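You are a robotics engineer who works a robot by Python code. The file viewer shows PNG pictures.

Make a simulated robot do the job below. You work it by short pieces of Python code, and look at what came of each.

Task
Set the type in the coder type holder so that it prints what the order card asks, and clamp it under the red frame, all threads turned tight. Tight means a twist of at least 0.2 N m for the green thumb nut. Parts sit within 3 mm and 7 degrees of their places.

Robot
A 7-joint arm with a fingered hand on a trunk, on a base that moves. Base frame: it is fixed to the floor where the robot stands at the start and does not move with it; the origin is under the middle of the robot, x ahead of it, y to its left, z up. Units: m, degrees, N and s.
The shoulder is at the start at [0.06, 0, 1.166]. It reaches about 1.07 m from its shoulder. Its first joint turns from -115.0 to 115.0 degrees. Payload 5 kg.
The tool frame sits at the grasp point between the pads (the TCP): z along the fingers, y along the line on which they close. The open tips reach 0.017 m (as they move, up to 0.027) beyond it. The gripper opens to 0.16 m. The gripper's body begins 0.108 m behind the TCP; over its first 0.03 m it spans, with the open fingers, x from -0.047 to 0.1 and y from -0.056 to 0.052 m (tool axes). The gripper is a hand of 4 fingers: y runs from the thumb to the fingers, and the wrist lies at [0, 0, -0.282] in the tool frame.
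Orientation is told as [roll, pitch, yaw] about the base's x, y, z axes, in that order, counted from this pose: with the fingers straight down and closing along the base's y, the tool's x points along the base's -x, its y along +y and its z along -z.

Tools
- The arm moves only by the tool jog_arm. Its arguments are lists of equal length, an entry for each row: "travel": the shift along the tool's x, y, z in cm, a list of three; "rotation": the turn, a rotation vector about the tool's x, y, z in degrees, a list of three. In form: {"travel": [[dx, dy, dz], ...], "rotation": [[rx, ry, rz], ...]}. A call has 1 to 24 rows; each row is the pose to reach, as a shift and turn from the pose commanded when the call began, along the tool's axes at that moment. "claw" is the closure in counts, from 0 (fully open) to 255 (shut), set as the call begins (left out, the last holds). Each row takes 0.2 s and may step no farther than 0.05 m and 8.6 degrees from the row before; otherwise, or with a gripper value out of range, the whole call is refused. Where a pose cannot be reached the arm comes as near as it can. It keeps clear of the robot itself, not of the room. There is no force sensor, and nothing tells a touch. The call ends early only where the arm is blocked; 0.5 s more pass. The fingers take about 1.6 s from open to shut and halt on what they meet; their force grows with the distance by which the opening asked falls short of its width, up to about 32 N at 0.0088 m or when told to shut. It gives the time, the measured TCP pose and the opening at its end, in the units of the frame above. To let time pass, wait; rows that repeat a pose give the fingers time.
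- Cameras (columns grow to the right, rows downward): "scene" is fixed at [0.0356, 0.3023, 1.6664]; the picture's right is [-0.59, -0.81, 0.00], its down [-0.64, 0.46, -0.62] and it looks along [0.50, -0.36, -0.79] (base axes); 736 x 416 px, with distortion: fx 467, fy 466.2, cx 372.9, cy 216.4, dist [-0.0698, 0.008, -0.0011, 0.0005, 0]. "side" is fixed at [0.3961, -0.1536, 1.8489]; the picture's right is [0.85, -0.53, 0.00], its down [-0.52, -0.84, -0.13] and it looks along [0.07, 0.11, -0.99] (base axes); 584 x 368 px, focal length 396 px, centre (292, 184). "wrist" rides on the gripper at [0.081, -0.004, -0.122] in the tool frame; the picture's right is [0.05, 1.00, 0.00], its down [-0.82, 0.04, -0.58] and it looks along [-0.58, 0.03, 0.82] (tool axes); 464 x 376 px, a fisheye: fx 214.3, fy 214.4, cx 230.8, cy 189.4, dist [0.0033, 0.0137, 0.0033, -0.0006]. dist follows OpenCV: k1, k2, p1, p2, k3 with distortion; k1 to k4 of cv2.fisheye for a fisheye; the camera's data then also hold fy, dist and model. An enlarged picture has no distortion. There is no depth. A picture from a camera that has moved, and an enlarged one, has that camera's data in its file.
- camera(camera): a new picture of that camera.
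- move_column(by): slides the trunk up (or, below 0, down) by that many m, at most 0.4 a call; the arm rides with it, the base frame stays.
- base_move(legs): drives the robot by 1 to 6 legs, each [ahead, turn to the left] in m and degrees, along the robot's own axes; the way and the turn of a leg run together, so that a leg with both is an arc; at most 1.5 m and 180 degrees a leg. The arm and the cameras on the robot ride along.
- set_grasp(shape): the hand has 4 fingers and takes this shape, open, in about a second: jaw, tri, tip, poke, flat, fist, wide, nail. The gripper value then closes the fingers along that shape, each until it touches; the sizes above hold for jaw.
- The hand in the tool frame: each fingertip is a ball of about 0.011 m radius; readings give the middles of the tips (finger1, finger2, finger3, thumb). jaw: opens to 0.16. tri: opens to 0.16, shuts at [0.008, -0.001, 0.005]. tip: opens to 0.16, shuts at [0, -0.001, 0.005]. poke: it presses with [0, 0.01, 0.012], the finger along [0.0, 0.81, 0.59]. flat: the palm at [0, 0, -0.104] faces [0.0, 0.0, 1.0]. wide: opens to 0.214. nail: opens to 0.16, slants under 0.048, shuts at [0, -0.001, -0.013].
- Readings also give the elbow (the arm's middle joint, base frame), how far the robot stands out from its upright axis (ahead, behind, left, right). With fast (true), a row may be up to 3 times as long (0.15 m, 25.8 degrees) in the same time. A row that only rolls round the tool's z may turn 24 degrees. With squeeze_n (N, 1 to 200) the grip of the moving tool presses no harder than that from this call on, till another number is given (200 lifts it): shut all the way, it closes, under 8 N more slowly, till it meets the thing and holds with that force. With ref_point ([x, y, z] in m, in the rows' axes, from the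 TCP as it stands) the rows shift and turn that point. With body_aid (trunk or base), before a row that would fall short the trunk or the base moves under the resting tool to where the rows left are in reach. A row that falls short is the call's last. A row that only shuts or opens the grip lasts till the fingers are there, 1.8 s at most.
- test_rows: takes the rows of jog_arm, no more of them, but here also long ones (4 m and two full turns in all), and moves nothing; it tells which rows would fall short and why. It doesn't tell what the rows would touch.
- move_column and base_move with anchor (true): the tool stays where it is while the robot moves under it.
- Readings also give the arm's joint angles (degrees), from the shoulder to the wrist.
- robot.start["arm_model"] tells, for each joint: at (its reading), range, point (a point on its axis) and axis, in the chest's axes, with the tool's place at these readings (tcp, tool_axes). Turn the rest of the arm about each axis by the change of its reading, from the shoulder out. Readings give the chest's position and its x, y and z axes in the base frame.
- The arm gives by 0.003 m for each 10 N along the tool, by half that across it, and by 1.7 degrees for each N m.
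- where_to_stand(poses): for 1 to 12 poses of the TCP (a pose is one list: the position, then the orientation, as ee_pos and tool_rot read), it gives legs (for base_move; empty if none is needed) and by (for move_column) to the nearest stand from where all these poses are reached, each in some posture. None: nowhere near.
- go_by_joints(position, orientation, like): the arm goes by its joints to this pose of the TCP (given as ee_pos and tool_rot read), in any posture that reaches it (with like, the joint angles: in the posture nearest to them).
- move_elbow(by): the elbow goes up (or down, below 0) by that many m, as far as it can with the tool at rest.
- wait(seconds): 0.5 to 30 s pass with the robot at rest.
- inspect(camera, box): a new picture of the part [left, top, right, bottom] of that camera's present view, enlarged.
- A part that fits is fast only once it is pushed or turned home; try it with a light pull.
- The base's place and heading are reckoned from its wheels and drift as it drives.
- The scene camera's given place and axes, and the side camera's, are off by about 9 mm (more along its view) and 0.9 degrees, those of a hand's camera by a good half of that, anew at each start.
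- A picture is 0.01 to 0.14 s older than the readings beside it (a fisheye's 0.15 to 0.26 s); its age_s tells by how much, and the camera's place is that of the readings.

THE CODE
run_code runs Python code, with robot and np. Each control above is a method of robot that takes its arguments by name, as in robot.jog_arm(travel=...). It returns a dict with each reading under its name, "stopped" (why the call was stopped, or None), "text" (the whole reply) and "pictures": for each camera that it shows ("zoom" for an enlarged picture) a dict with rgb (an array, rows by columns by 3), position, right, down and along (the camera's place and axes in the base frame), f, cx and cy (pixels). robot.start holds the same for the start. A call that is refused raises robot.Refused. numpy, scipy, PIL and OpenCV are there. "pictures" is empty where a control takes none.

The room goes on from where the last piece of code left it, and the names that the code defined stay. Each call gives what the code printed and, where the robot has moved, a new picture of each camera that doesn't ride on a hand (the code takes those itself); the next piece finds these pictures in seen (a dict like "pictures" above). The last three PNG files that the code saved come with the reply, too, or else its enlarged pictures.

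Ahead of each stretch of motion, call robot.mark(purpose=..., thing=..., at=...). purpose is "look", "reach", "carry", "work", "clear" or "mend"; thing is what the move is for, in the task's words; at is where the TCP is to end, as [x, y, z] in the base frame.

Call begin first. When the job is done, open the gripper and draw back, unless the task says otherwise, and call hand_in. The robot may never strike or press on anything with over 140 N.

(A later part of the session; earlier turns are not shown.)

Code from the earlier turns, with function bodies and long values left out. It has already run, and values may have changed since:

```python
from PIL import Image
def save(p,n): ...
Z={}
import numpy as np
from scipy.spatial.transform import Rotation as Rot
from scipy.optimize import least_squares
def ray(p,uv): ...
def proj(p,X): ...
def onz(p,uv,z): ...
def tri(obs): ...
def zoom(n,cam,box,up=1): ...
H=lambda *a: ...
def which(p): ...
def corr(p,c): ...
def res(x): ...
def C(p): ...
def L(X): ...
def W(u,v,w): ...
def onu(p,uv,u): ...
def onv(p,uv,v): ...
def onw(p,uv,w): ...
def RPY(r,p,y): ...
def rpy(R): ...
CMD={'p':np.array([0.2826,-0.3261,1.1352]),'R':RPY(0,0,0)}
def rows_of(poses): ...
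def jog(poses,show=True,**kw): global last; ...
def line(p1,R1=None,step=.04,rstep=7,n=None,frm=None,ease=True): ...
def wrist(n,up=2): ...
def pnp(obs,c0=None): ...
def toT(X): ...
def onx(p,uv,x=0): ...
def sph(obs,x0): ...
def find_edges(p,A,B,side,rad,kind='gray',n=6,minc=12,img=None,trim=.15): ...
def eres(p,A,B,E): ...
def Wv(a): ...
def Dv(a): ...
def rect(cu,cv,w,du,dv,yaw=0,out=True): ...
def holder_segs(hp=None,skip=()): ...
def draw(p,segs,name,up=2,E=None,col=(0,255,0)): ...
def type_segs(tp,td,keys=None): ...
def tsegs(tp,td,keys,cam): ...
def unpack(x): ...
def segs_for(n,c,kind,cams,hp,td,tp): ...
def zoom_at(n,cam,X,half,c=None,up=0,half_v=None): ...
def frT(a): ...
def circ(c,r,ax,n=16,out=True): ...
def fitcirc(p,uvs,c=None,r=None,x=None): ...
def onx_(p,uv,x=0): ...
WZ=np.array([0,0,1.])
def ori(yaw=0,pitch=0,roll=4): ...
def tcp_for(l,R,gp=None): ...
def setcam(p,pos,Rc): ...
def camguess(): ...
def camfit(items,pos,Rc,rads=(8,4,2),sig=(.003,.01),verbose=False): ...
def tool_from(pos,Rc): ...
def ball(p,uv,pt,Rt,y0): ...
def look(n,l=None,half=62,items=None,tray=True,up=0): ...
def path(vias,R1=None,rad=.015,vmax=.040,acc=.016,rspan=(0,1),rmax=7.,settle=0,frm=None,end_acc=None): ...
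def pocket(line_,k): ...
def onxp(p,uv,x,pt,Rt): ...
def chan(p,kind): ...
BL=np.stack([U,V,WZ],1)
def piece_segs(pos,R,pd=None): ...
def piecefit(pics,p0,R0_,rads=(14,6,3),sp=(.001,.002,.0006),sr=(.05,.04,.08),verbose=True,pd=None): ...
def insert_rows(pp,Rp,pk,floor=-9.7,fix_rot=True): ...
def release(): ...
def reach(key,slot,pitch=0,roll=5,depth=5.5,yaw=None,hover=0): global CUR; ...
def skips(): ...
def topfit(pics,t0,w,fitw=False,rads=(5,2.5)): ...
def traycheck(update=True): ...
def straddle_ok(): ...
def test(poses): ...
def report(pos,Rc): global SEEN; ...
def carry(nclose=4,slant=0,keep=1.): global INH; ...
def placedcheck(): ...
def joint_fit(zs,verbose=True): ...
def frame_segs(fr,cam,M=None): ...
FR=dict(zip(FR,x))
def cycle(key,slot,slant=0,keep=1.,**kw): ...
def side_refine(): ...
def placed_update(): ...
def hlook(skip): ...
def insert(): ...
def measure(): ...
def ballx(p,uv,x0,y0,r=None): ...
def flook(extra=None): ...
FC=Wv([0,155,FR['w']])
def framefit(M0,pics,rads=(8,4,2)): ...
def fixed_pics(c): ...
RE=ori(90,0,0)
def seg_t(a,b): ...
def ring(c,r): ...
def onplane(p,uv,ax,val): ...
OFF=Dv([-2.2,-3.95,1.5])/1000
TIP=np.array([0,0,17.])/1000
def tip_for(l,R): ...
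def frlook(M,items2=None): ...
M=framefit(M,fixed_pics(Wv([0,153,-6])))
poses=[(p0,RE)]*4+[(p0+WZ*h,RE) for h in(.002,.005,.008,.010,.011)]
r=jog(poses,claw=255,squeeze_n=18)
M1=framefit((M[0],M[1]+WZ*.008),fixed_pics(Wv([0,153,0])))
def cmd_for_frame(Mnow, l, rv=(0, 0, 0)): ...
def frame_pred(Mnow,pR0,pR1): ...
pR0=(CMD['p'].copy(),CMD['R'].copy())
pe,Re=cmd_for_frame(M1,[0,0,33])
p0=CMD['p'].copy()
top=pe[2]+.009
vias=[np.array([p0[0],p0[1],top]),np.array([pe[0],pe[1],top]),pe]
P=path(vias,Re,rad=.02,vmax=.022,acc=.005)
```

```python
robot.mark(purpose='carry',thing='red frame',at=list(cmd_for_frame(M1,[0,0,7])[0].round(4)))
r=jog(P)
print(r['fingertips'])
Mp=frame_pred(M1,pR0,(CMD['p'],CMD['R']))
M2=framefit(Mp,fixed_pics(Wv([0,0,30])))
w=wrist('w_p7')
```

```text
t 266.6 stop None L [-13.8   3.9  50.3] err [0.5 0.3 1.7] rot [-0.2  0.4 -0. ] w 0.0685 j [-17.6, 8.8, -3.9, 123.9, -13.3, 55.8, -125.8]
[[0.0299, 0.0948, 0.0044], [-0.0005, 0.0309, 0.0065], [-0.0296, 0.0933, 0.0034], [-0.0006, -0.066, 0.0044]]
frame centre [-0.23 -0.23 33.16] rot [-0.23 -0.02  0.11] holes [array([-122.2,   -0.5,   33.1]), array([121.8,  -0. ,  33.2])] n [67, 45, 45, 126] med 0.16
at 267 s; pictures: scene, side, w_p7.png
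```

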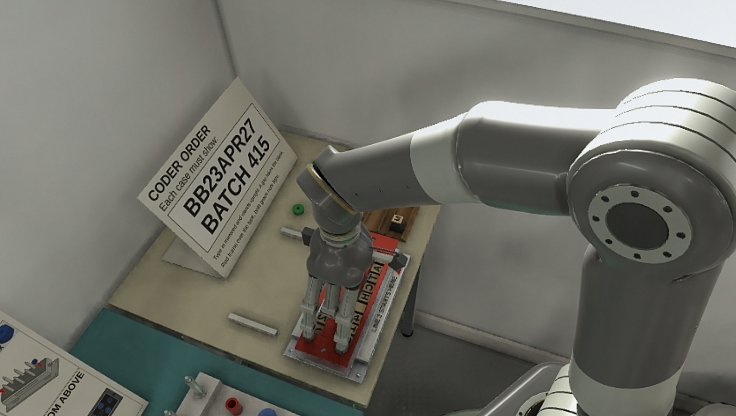

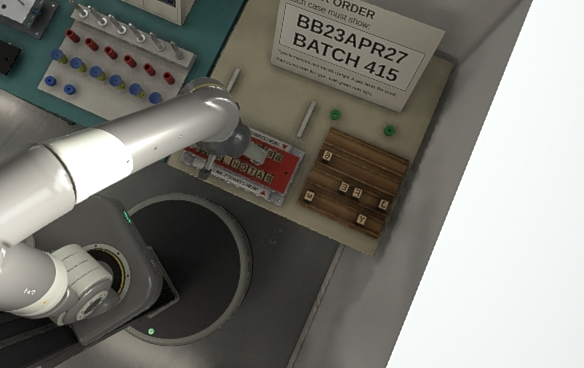

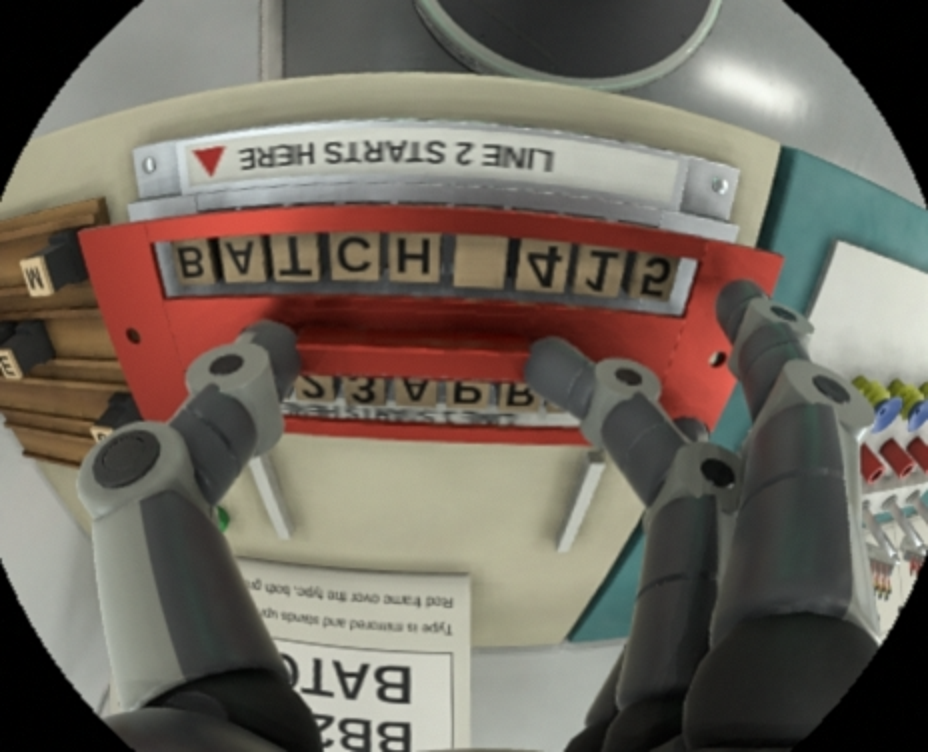

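```python
pR0=(CMD['p'].copy(),CMD['R'].copy())
pe,Re=cmd_for_frame(M2,[0,0,24])
r=jog(line(pe,Re,n=5))
M3=framefit(frame_pred(M2,pR0,(CMD['p'],CMD['R'])),fixed_pics(Wv([0,0,24])))
a=zoom_at('h1','side',Wv([122,0,22]),14,up=1)
b=zoom_at('h2','scene',Wv([-122,0,22]),18,up=1)
c=zoom_at('h3','scene',Wv([122,0,22]),18,up=1)
```

```text
t 268.1 stop None L [-13.6   4.7  42. ] err [0.5 0.9 2.5] rot [-0.   0.   0.2] w 0.0705 j [-17.2, 9.5, -3.8, 124.7, -12.1, 53.7, -125.9]
frame centre [-0.26  0.21 23.62] rot [ 0.34 -0.11  0.06] holes [array([-122.3,    0.1,   23.4]), array([121.7,   0.3,  23.9])] n [68, 37, 41, 125] med 0.25
at 268 s; pictures: scene, side, h1.png, h2.png, h3.png
```

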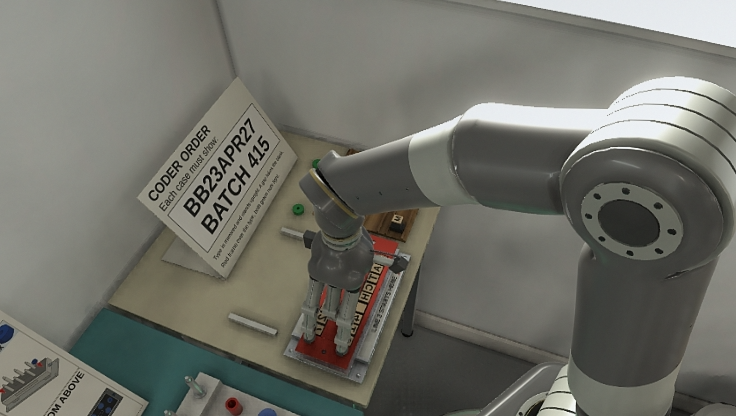

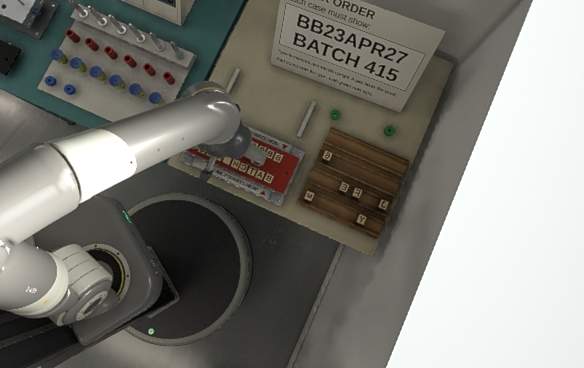

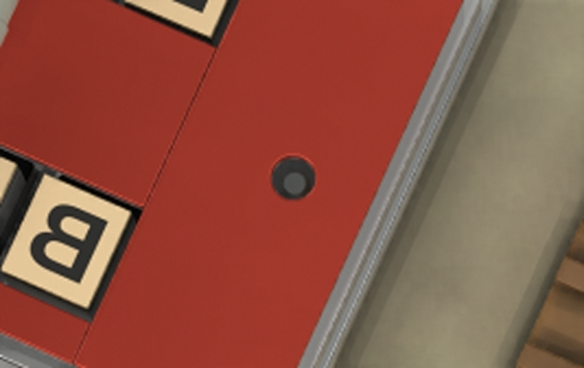

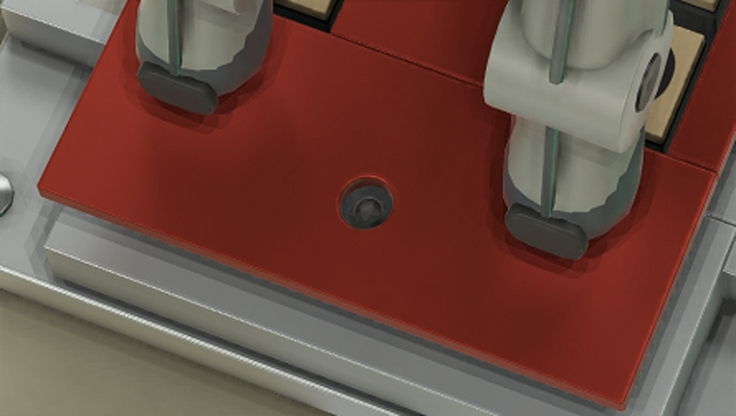

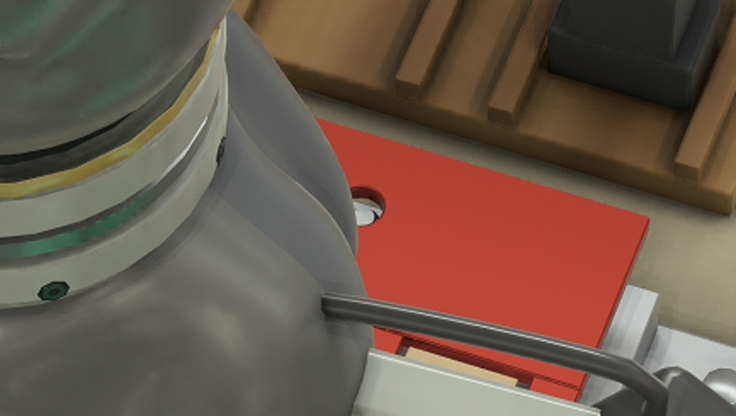

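```python
print(r['fingertips'])
w=wrist('w_p8')
a=zoom_at('h1','scene',Wv([-50,0,30]),45,up=2,half_v=34)
z=zoom('w_p9','wrist',[100,110,400,260],up=2)
```

```text
[[0.0299, 0.0948, 0.0044], [-0.0005, 0.0309, 0.0065], [-0.0296, 0.0933, 0.0034], [-0.0006, -0.066, 0.0044]]
at 268 s; pictures: w_p8.png, h1.png, w_p9.png
```

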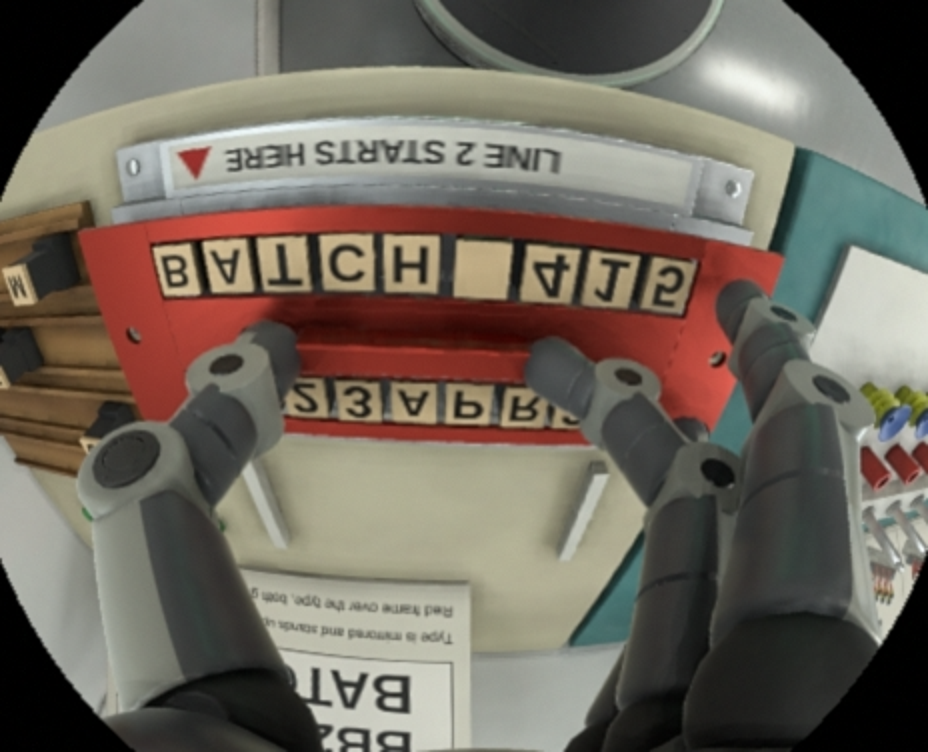

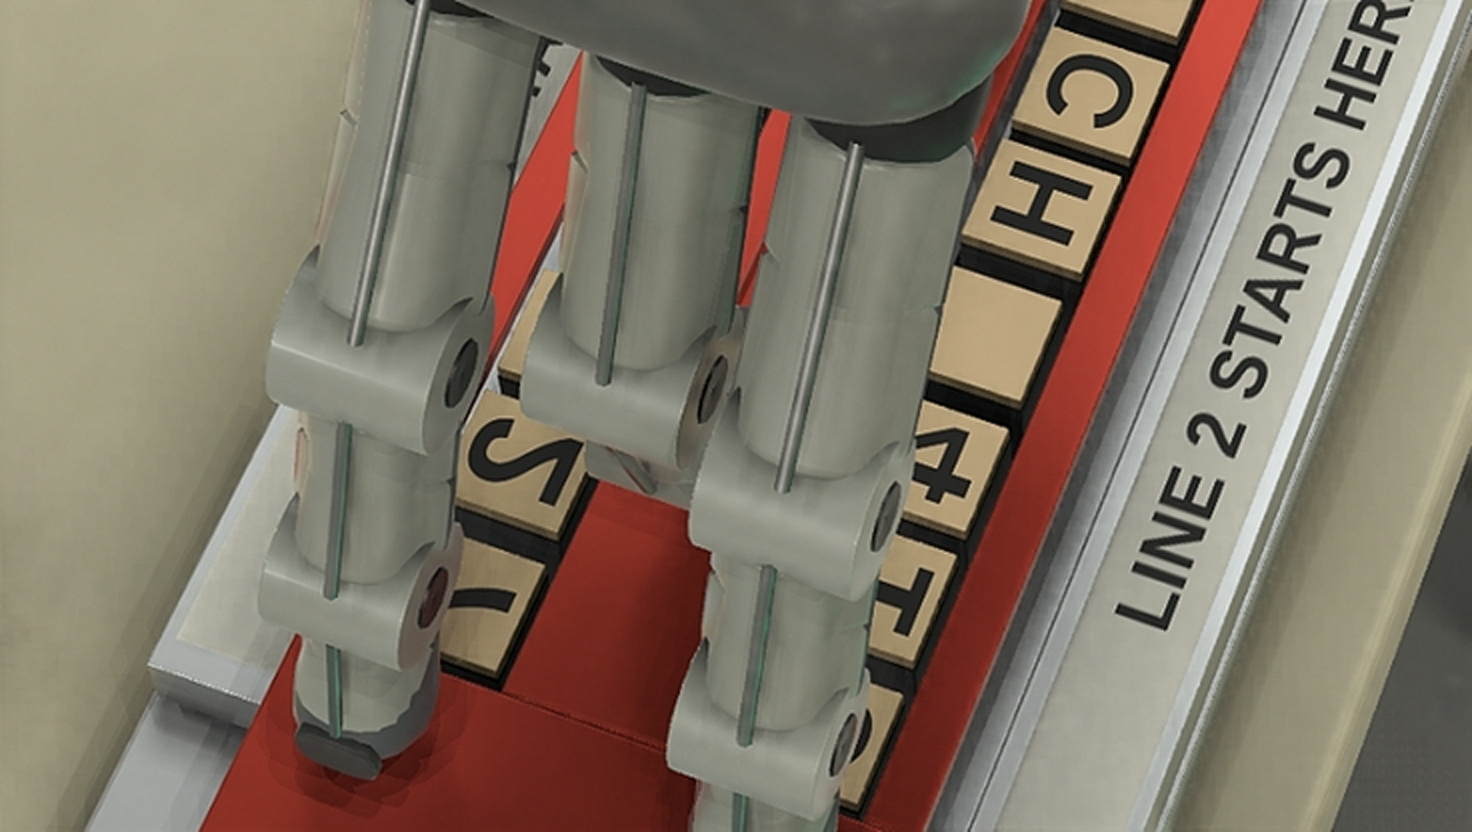

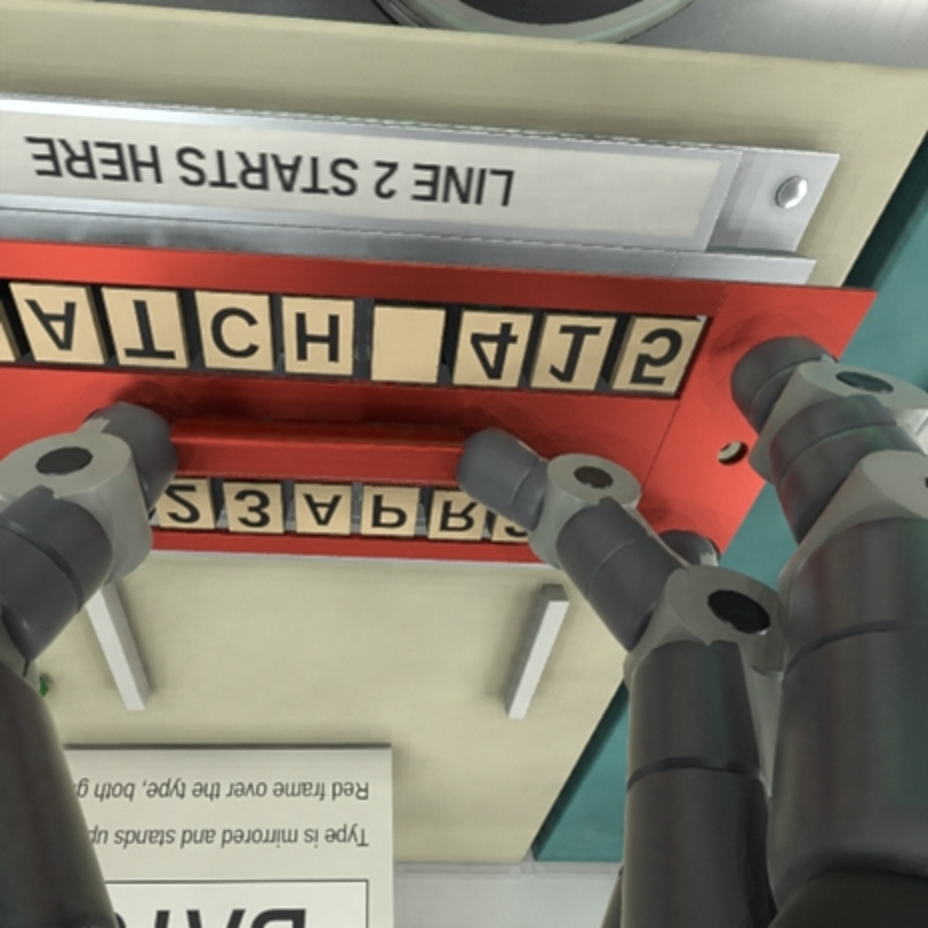

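```python
pR0=(CMD['p'].copy(),CMD['R'].copy())
pe=CMD['p']+Dv([0.2,-0.1,-17.3])/1000 if np.linalg.norm(Dv([1,0,0]))>.5 else CMD['p']+Dv([0.2,-0.1,-17.3])
print(L(pe))
r=jog(line(pe,CMD['R'],n=9))
print(r['fingertips'])
M4=framefit(frame_pred(M3,pR0,(CMD['p'],CMD['R'])),fixed_pics(Wv([0,0,7])))
a=zoom_at('h1','side',Wv([122,0,7]),20,up=1)
b=zoom_at('h2','scene',Wv([-122,0,7]),26,up=1)
w=wrist('w_p8')
```

```text
[-13.9089   3.7138  22.2204]
t 270.1 stop None L [-13.8   3.   24.2] err [ 0.1 -0.7  2. ] rot [-0.   0.   0.2] w 0.0768 j [-17.0, 11.2, -3.7, 125.7, -11.0, 50.5, -125.2]
[[0.0299, 0.0948, 0.0044], [0.0003, 0.0294, 0.0058], [-0.0296, 0.0933, 0.0034], [-0.0009, -0.0674, 0.0043]]
frame centre [ 0.25 -0.39  6.01] rot [-0.03 -0.2  -0.  ] holes [array([-121.8,   -0.4,    5.6]), array([122.2,  -0.4,   6.4])] n [67, 37, 37, 103] med 0.34
at 270 s; pictures: scene, side, h1.png, h2.png, w_p8.png
```

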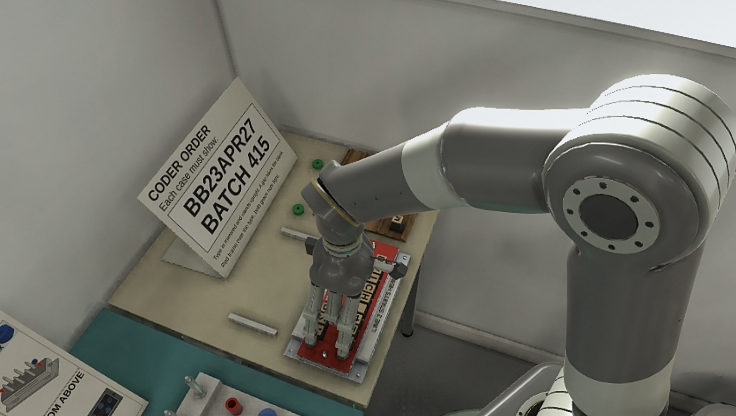

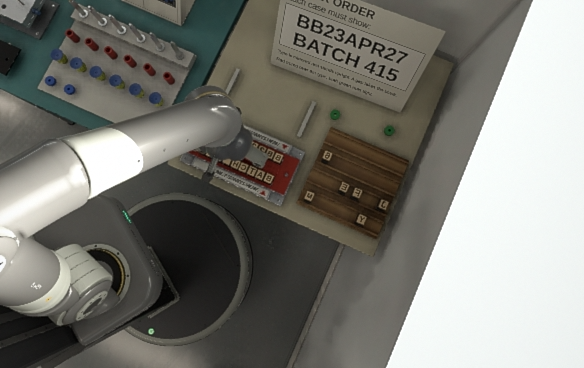

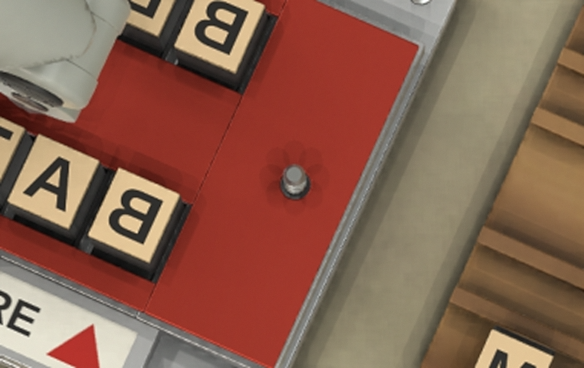

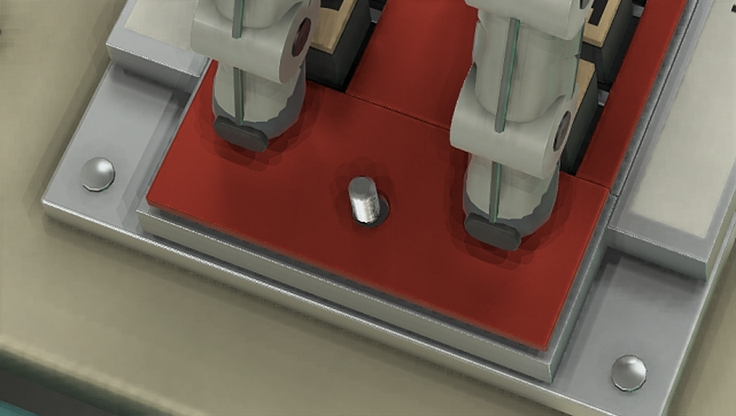

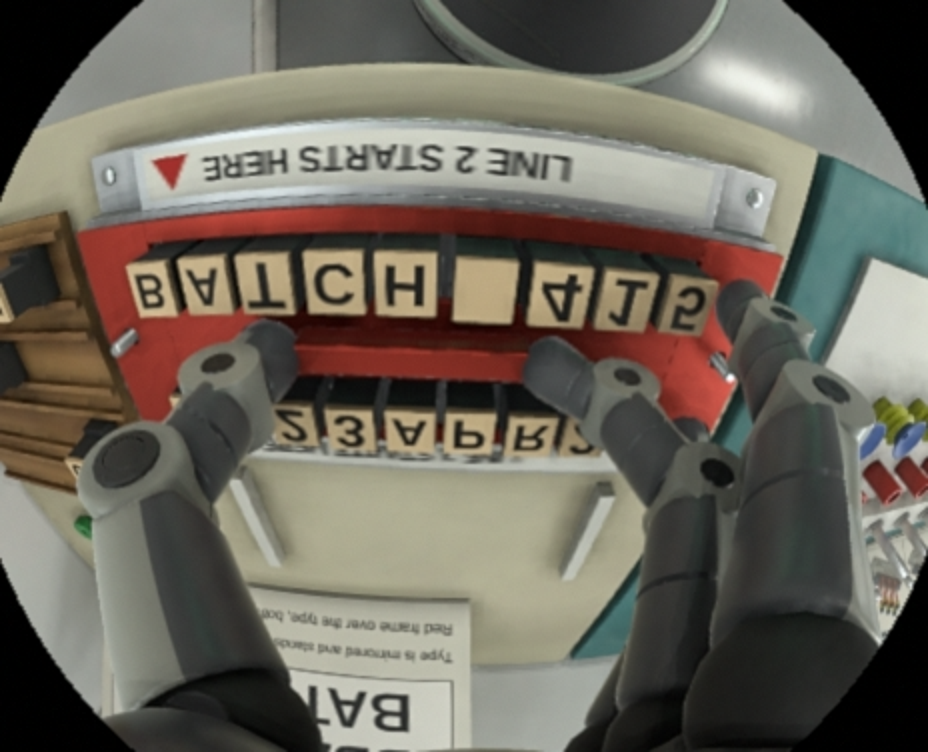

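```python
a=zoom_at('n1s','side',Wv([169.2,194.7,-7]),9,up=1,half_v=7)
b=zoom_at('n2s','side',Wv([311.3,212.5,-7]),9,up=1,half_v=7)
c=zoom_at('st1','scene',Wv([-122,0,12]),8,up=1,half_v=8)
```

```text
at 270 s; pictures: n1s.png, n2s.png, st1.png
```

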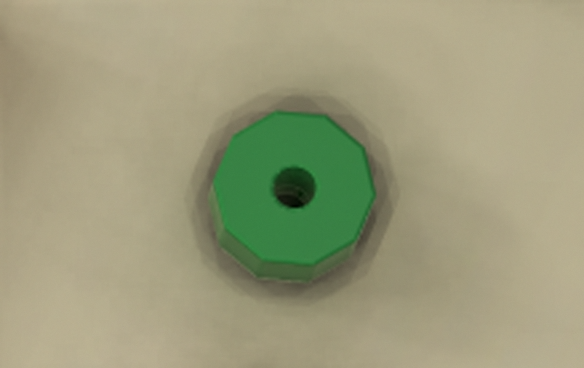

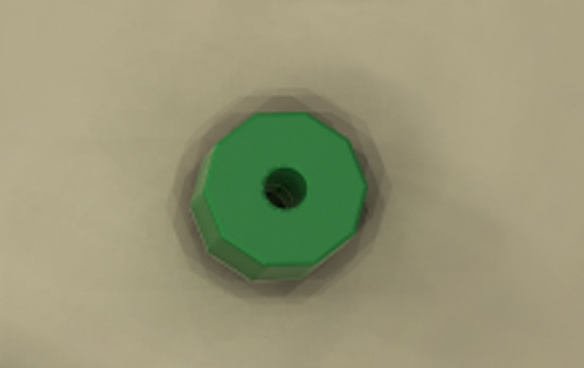

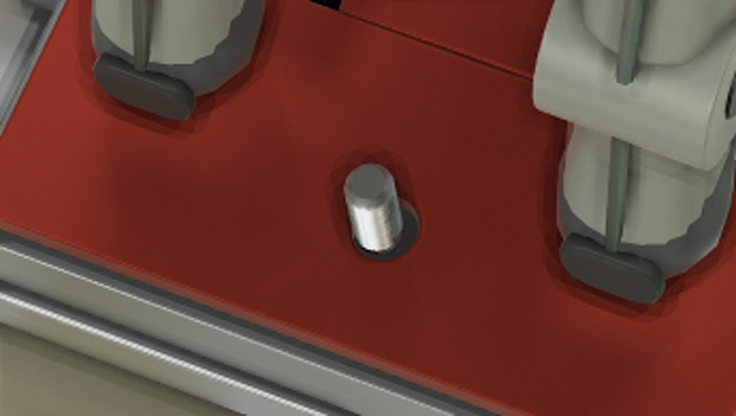

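```python
NR,NH,NHOLE=.013,.010,.0035
def nut_segs(c,R,cam,hole=True):
    # c: top centre; R columns: x (a flat's normal), y, z (up)
    a=np.radians(np.arange(10)*36.);N=np.cos(a)[:,None]*R[:,0]+np.sin(a)[:,None]*R[:,1];T=np.cross(R[:,2],N)
    mid=c+N*NR*np.cos(np.radians(18));h=NR*np.sin(np.radians(18))
    fac=((cam-mid)*N).sum(1)>0
    mid=mid-fac[:,None]*R[:,2]*NH
    A,B,S=mid-T*h,mid+T*h,-N
    if hole:
        a=np.radians(np.arange(10)*36.);D=N
        P=c+D*NHOLE;A=np.r_[A,P-T*.0005];B=np.r_[B,P+T*.0005];S=np.r_[S,D]
    return A,B,S
def nutR(ph,tu=0,tv=0): return Rot.from_rotvec(BL@np.radians([tu,tv,0])).as_matrix()@Rot.from_rotvec(WZ*ph,degrees=True).as_matrix()@BL
def nutfit(pics,l,ph=None,free=(0,1,2,3),tilt=(0,0),rads=(10,5,3),show=None,hole=True,quiet=False):
    best=None
    for p0 in ([0,9,18,27] if ph is None else [ph]):
        x=np.array([*l,p0,*tilt],float);free=list(free)
        def full(y): z=x.copy();z[free]=y;return z
        def sg(z,p): return nut_segs(Wv(z[:3]),nutR(*z[3:]),p['position'],hole)
        for rad in rads:
            D=[(p,find_edges(p,*sg(x,p),rad,'green',n=4,img=z,minc=10)) for p,z in pics]
            s=least_squares(lambda y:np.concatenate([eres(p,*sg(full(y),p)[:2],E)/(.15*rad) for p,E in D]+[1e-3*(y-x[free])]),x[free],loss='cauchy');x=full(s.x)
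        e=abs(s.fun[:-len(free)])*.15*rad;sc=(e<.7).sum()
        if best is None or sc>best[0]: best=(sc,x.copy(),len(e),np.median(e),D)
    sc,x,n,med,D=best
    if not quiet: print('nut',x.round(2),'phase',round(x[3]%36,1),'inl',sc,'/',n,'med',round(med,2))
    if show:
        ims=[draw(dict(p,rgb=z['rgb']),[sg(x,p)[:2]],None,up=1,E=E,col=(255,255,0)) for (p,z),(_,E) in zip(pics,D)]
        h=max(i.shape[0] for i in ims);Image.fromarray(np.concatenate([np.pad(i,((0,h-i.shape[0]),(0,0),(0,0))) for i in ims],1)).save(show+'.png')
    return x
def nutpics(l,cams=('scene','side')):
    out=[]
    for cam in cams:
        z=zoom_at('np'+cam,cam,Wv(l),*( (14,) if cam=='scene' else (11,)),half_v=(9 if cam=='scene' else 7));out.append((C(z),z))
    return out
N1=nutfit(nutpics([169.2,194.7,-7.1]),[169.2,194.7,-7.1],show='nf1')
N2=nutfit(nutpics([311.3,212.5,-7.1]),[311.3,212.5,-7.1],show='nf2')
z=zoom_at('ov','side',Wv([90,80,0]),90,up=2,half_v=57)
```

```text
nut [169.6  194.98  -8.05   1.06   0.     0.  ] phase 1.1 inl 59 / 147 med 0.82
nut [311.55 212.78  -8.02  44.02   0.     0.  ] phase 8.0 inl 101 / 149 med 0.45
at 270 s; pictures: nf1.png, nf2.png, ov.png
```

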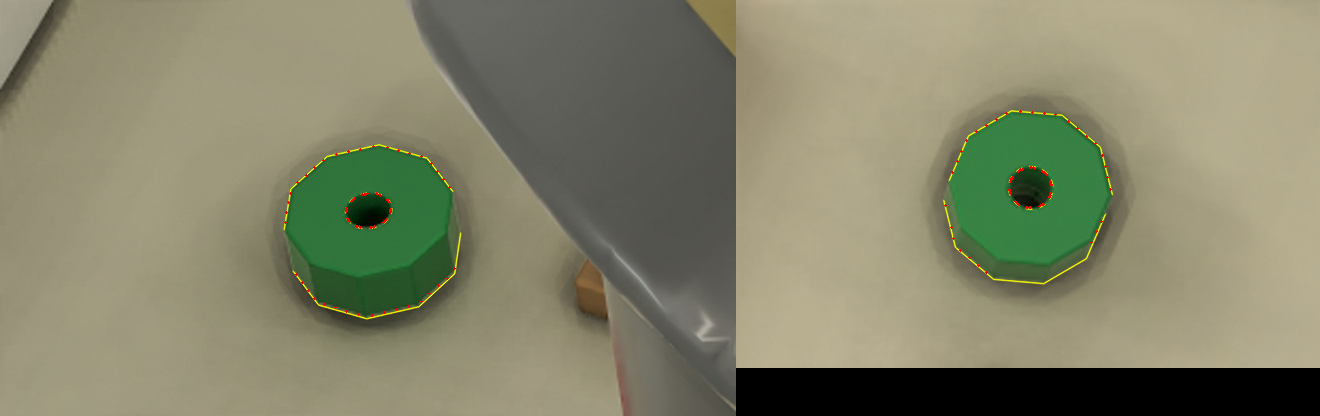

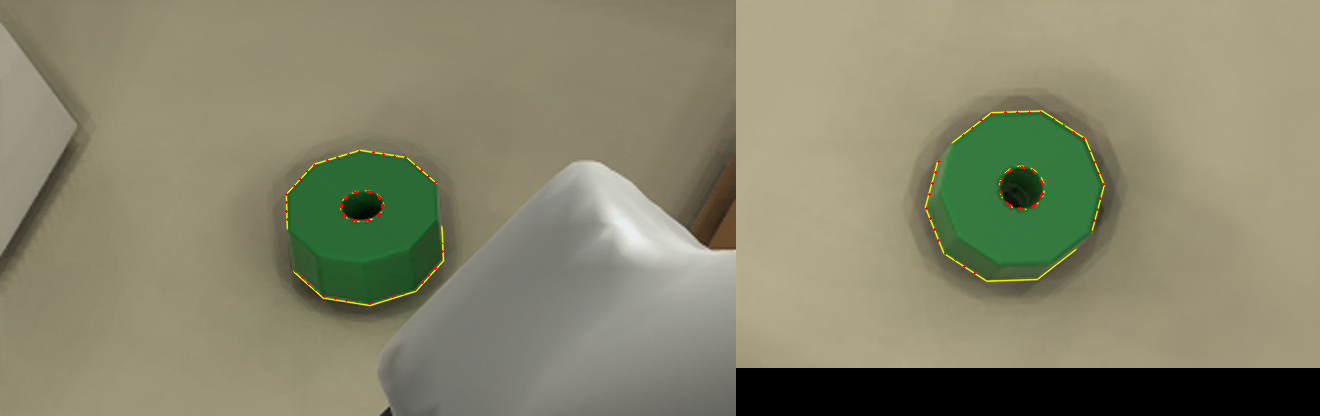

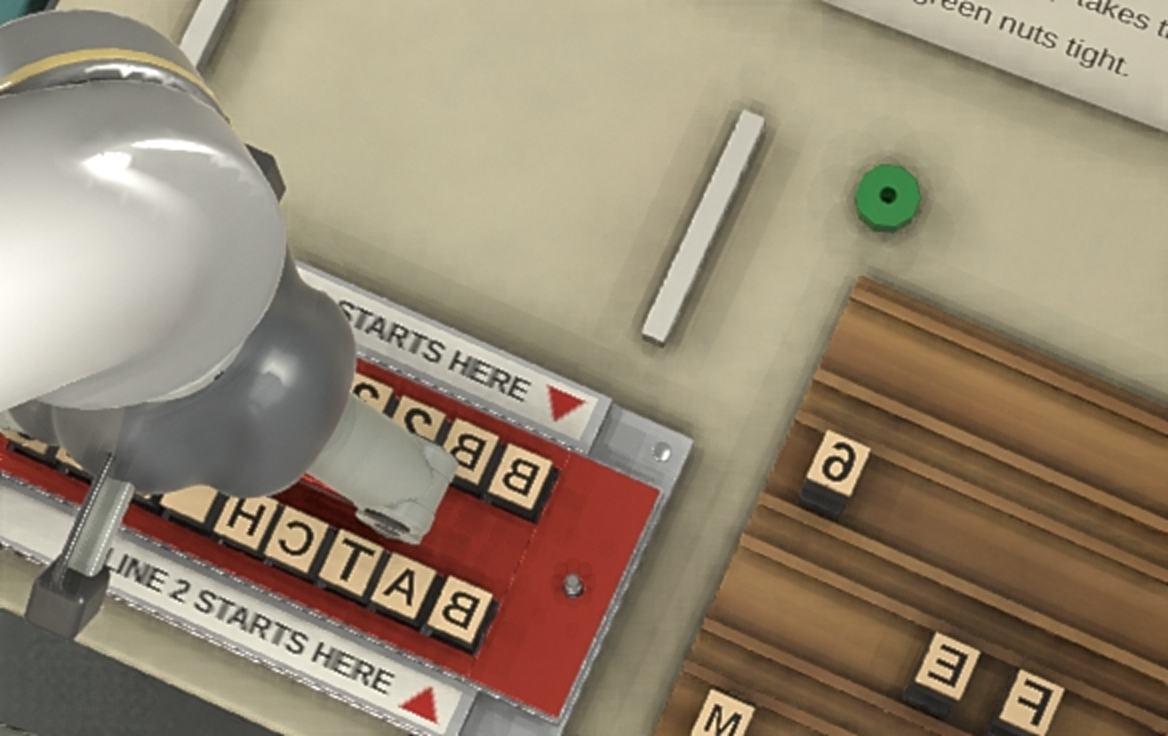

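```python
pc1=nutpics(N1[:3]);pc2=nutpics(N2[:3])
for pcs,N in((pc1,N1),(pc2,N2)):
    x=np.r_[N[:4],13,10,3.5]
    def sg(x,p):
        global NR,NH,NHOLE
        NR,NH,NHOLE=x[4:]/1000
        return nut_segs(Wv(x[:3]),nutR(x[3]),p['position'])
    for rad in(5,3):
        D=[(p,find_edges(p,*sg(x,p),rad,'green',n=4,img=z,minc=10)) for p,z in pcs]
        s=least_squares(lambda y:np.concatenate([eres(p,*sg(y,p)[:2],E)/(.15*rad) for p,E in D]),x,loss='cauchy');x=s.x
    print(x.round(2),np.median(abs(s.fun))*.45)
p=C(Z['ov'])
for nm,uv,w in(('6',(839,462),20),('M',(722,718),20),('E',(949,663),20),('rest a',(741,110),-9),('rest b',(765,116),-9),('rest c',(641,331),-9),('rest d',(665,341),-9),('tray corner',(862,276),-8),('card',(822,0),-17),('card',(1168,130),-17)):
    print(nm,onw(p,np.array([uv])/2,w))
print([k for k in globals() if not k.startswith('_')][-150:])
```

```text
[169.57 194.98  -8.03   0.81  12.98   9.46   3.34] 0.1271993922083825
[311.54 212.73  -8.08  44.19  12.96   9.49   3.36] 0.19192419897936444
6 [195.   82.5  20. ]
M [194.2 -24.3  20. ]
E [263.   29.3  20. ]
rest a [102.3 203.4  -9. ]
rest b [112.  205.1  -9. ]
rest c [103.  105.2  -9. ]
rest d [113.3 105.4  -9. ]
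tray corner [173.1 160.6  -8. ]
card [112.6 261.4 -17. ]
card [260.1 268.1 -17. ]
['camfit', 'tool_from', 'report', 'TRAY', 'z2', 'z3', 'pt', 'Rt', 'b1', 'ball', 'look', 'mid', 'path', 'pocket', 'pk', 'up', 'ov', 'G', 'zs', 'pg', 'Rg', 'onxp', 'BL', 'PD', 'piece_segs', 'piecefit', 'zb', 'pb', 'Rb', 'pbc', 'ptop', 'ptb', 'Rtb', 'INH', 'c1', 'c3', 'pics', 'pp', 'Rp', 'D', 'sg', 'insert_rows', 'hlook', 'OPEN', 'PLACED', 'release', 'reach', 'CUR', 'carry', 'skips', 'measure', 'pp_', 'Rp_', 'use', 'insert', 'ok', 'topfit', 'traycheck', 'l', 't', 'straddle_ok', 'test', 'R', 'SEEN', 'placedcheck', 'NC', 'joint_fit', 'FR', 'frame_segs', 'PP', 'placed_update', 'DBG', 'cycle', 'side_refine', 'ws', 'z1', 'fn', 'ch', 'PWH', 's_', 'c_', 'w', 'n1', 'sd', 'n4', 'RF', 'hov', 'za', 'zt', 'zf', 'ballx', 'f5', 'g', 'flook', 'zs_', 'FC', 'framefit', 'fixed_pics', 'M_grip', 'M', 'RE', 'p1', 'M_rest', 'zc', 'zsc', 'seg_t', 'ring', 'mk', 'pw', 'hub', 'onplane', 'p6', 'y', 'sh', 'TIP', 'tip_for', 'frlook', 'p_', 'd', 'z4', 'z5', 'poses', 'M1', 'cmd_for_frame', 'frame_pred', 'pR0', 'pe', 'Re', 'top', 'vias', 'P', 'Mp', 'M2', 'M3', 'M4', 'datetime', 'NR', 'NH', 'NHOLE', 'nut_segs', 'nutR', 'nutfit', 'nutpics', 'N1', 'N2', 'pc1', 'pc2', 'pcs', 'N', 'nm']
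at 270 s; pictures: 629_zoom.png, 630_zoom.png, 631_zoom.png
```

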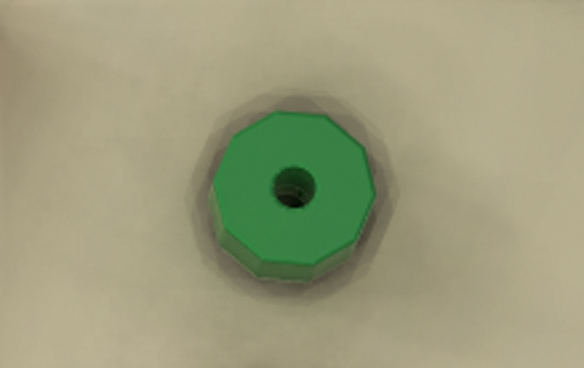

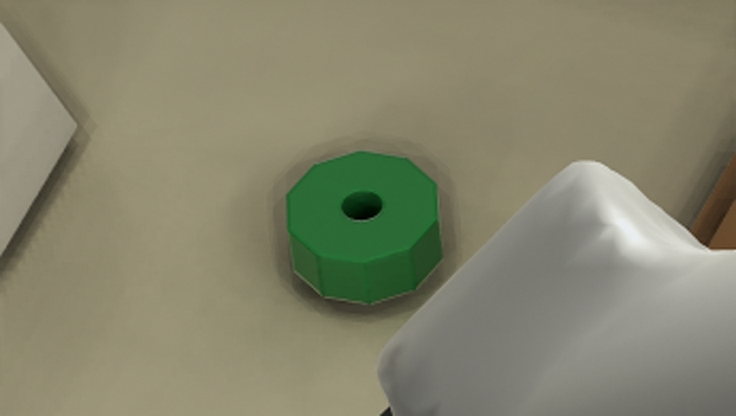

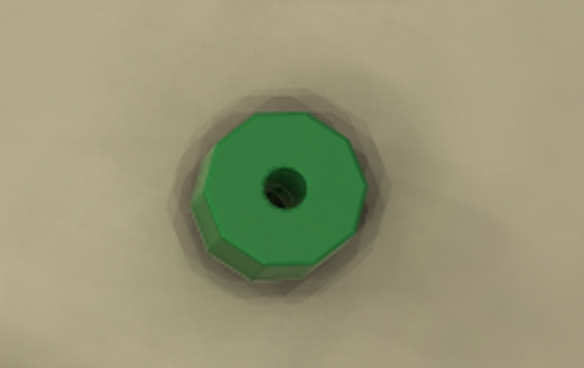

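```python
NR,NH,NHOLE=.01297,.0095,.00335
N1=np.array([169.57,194.98,-8.03,0.81,0,0]);N2=np.array([311.54,212.73,-8.08,8.19,0,0])
RN=ori(90.8,0,0)
p0=CMD['p'].copy();hv=tip_for([169.6,195,22],RN)
up=p0+WZ*.040
mid=hv+(up-hv)*.2;mid[2]=up[2]
P=[(p0,CMD['R'])]*2+path([up,mid,hv],RN,rad=.02,vmax=.04,acc=.012,rspan=(.2,1))
print(len(P),[L(p+OFF+R@TIP).round(0).tolist() for p,R in P]);print(test(P))
robot.mark(purpose='clear',thing='red frame',at=list(up.round(4)))
r=jog(P,claw=56,squeeze_n=5)
print(r['fingertips'])
M5=framefit(M4,fixed_pics(Wv([0,0,7])))
```

```text
19 [[-16.0, -0.0, 7.0], [-16.0, -0.0, 7.0], [-16.0, -0.0, 12.0], [-16.0, -0.0, 26.0], [-15.0, 1.0, 37.0], [-11.0, 5.0, 44.0], [-5.0, 12.0, 47.0], [7.0, 24.0, 47.0], [26.0, 45.0, 47.0], [52.0, 71.0, 47.0], [77.0, 98.0, 47.0], [98.0, 119.0, 47.0], [114.0, 137.0, 47.0], [127.0, 150.0, 46.0], [139.0, 162.0, 42.0], [151.0, 176.0, 34.0], [161.0, 186.0, 27.0], [168.0, 193.0, 23.0], [170.0, 195.0, 22.0]]
every row is in reach
t 276.3 stop None L [171.  200.1  38.9] err [-0.8  1.1  1.4] rot [ 0.2  0.4 -0.3] w 0.1275 j [-8.3, 43.5, -6.1, 71.1, -17.5, 78.0, -144.3]
[[0.0298, 0.1249, -0.0146], [0.0005, 0.0724, 0.0065], [-0.0294, 0.1251, -0.0147], [0.0004, -0.0751, 0.0035]]
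frame centre [ 0.76 -0.49  5.91] rot [ 0.08 -0.07  0.09] holes [array([-121.2,   -0.7,    5.8]), array([122.8,  -0.3,   6.1])] n [89, 88, 48, 120] med 0.21
at 276 s; pictures: scene, side, 635_zoom.png, 636_zoom.png, 637_zoom.png
```

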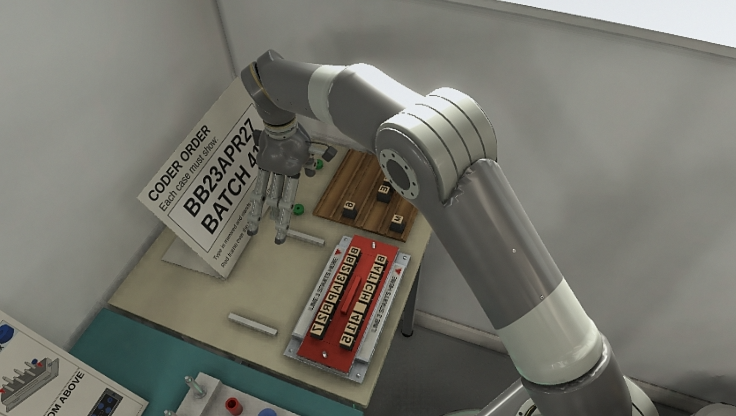

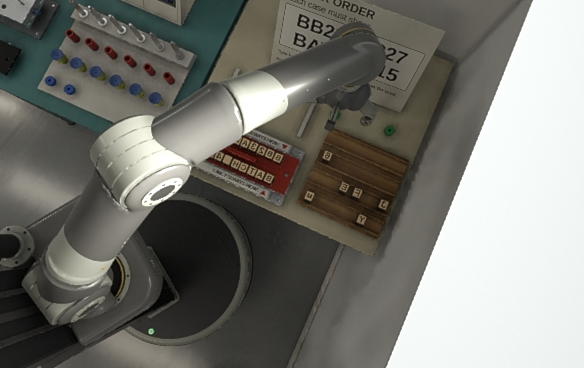

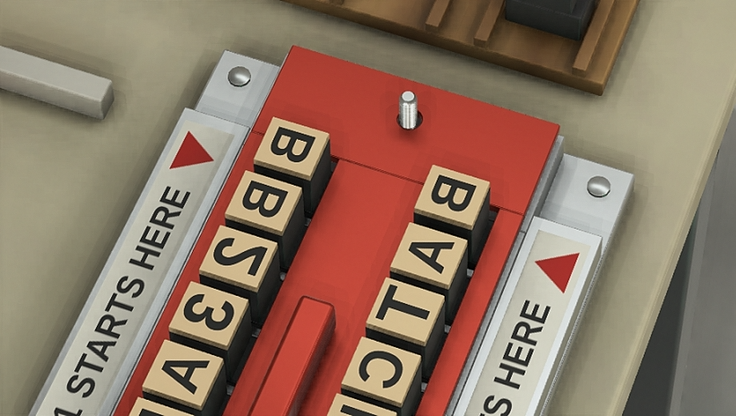

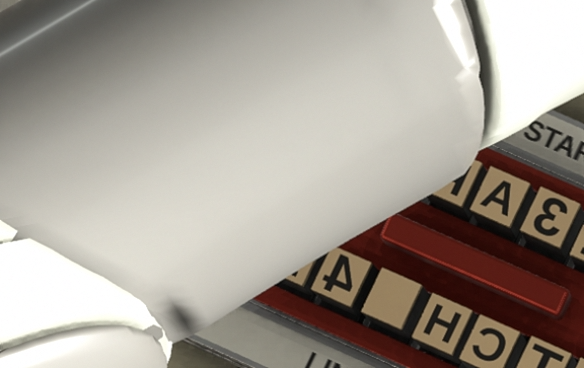

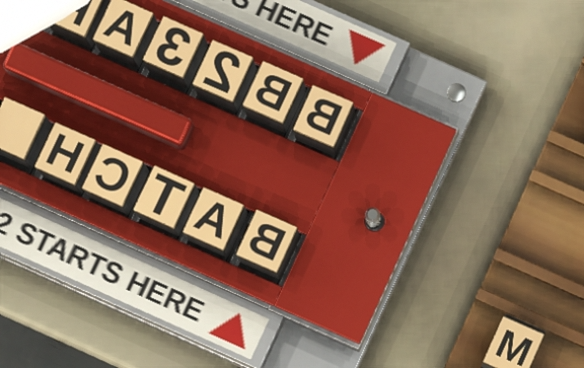

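```python
robot.mark(purpose='reach',thing='green thumb nut',at=list(tip_for([169.6,195,-25],RN).round(4)))
r=robot.set_grasp(shape='nail');print(r['clock'],r['fingertips'],r['gripper_width'])
pe=tip_for([169.6,195,5],RN)
r=jog(line(pe,RN,n=7),claw=199)
print(r['fingertips'])
w=wrist('w_n1')
z=zoom('w_n2','wrist',[150,110,310,260],up=2)
a=zoom_at('s_n1','scene',Wv([150,195,20]),45,up=2,half_v=34)
```

```text
277.2 [[0.0298, 0.1249, -0.0146], [-0.0002, 0.0903, 0.0063], [-0.0294, 0.1251, -0.0147], [-0.0004, -0.0898, 0.0048]] 0.1588
t 279.1 stop None L [172.7 197.8  20.9] err [ 0.9 -1.1  0.4] rot [ 0.1  0.4 -0.3] w 0.0577 j [-8.1, 44.3, -5.7, 72.3, -16.6, 75.3, -143.3]
[[0.0298, 0.1249, -0.0146], [0.0002, 0.0309, -0.0109], [-0.0294, 0.1251, -0.0147], [0.0004, -0.0514, 0.0038]]
at 280 s; pictures: scene, side, w_n1.png, w_n2.png, s_n1.png
```

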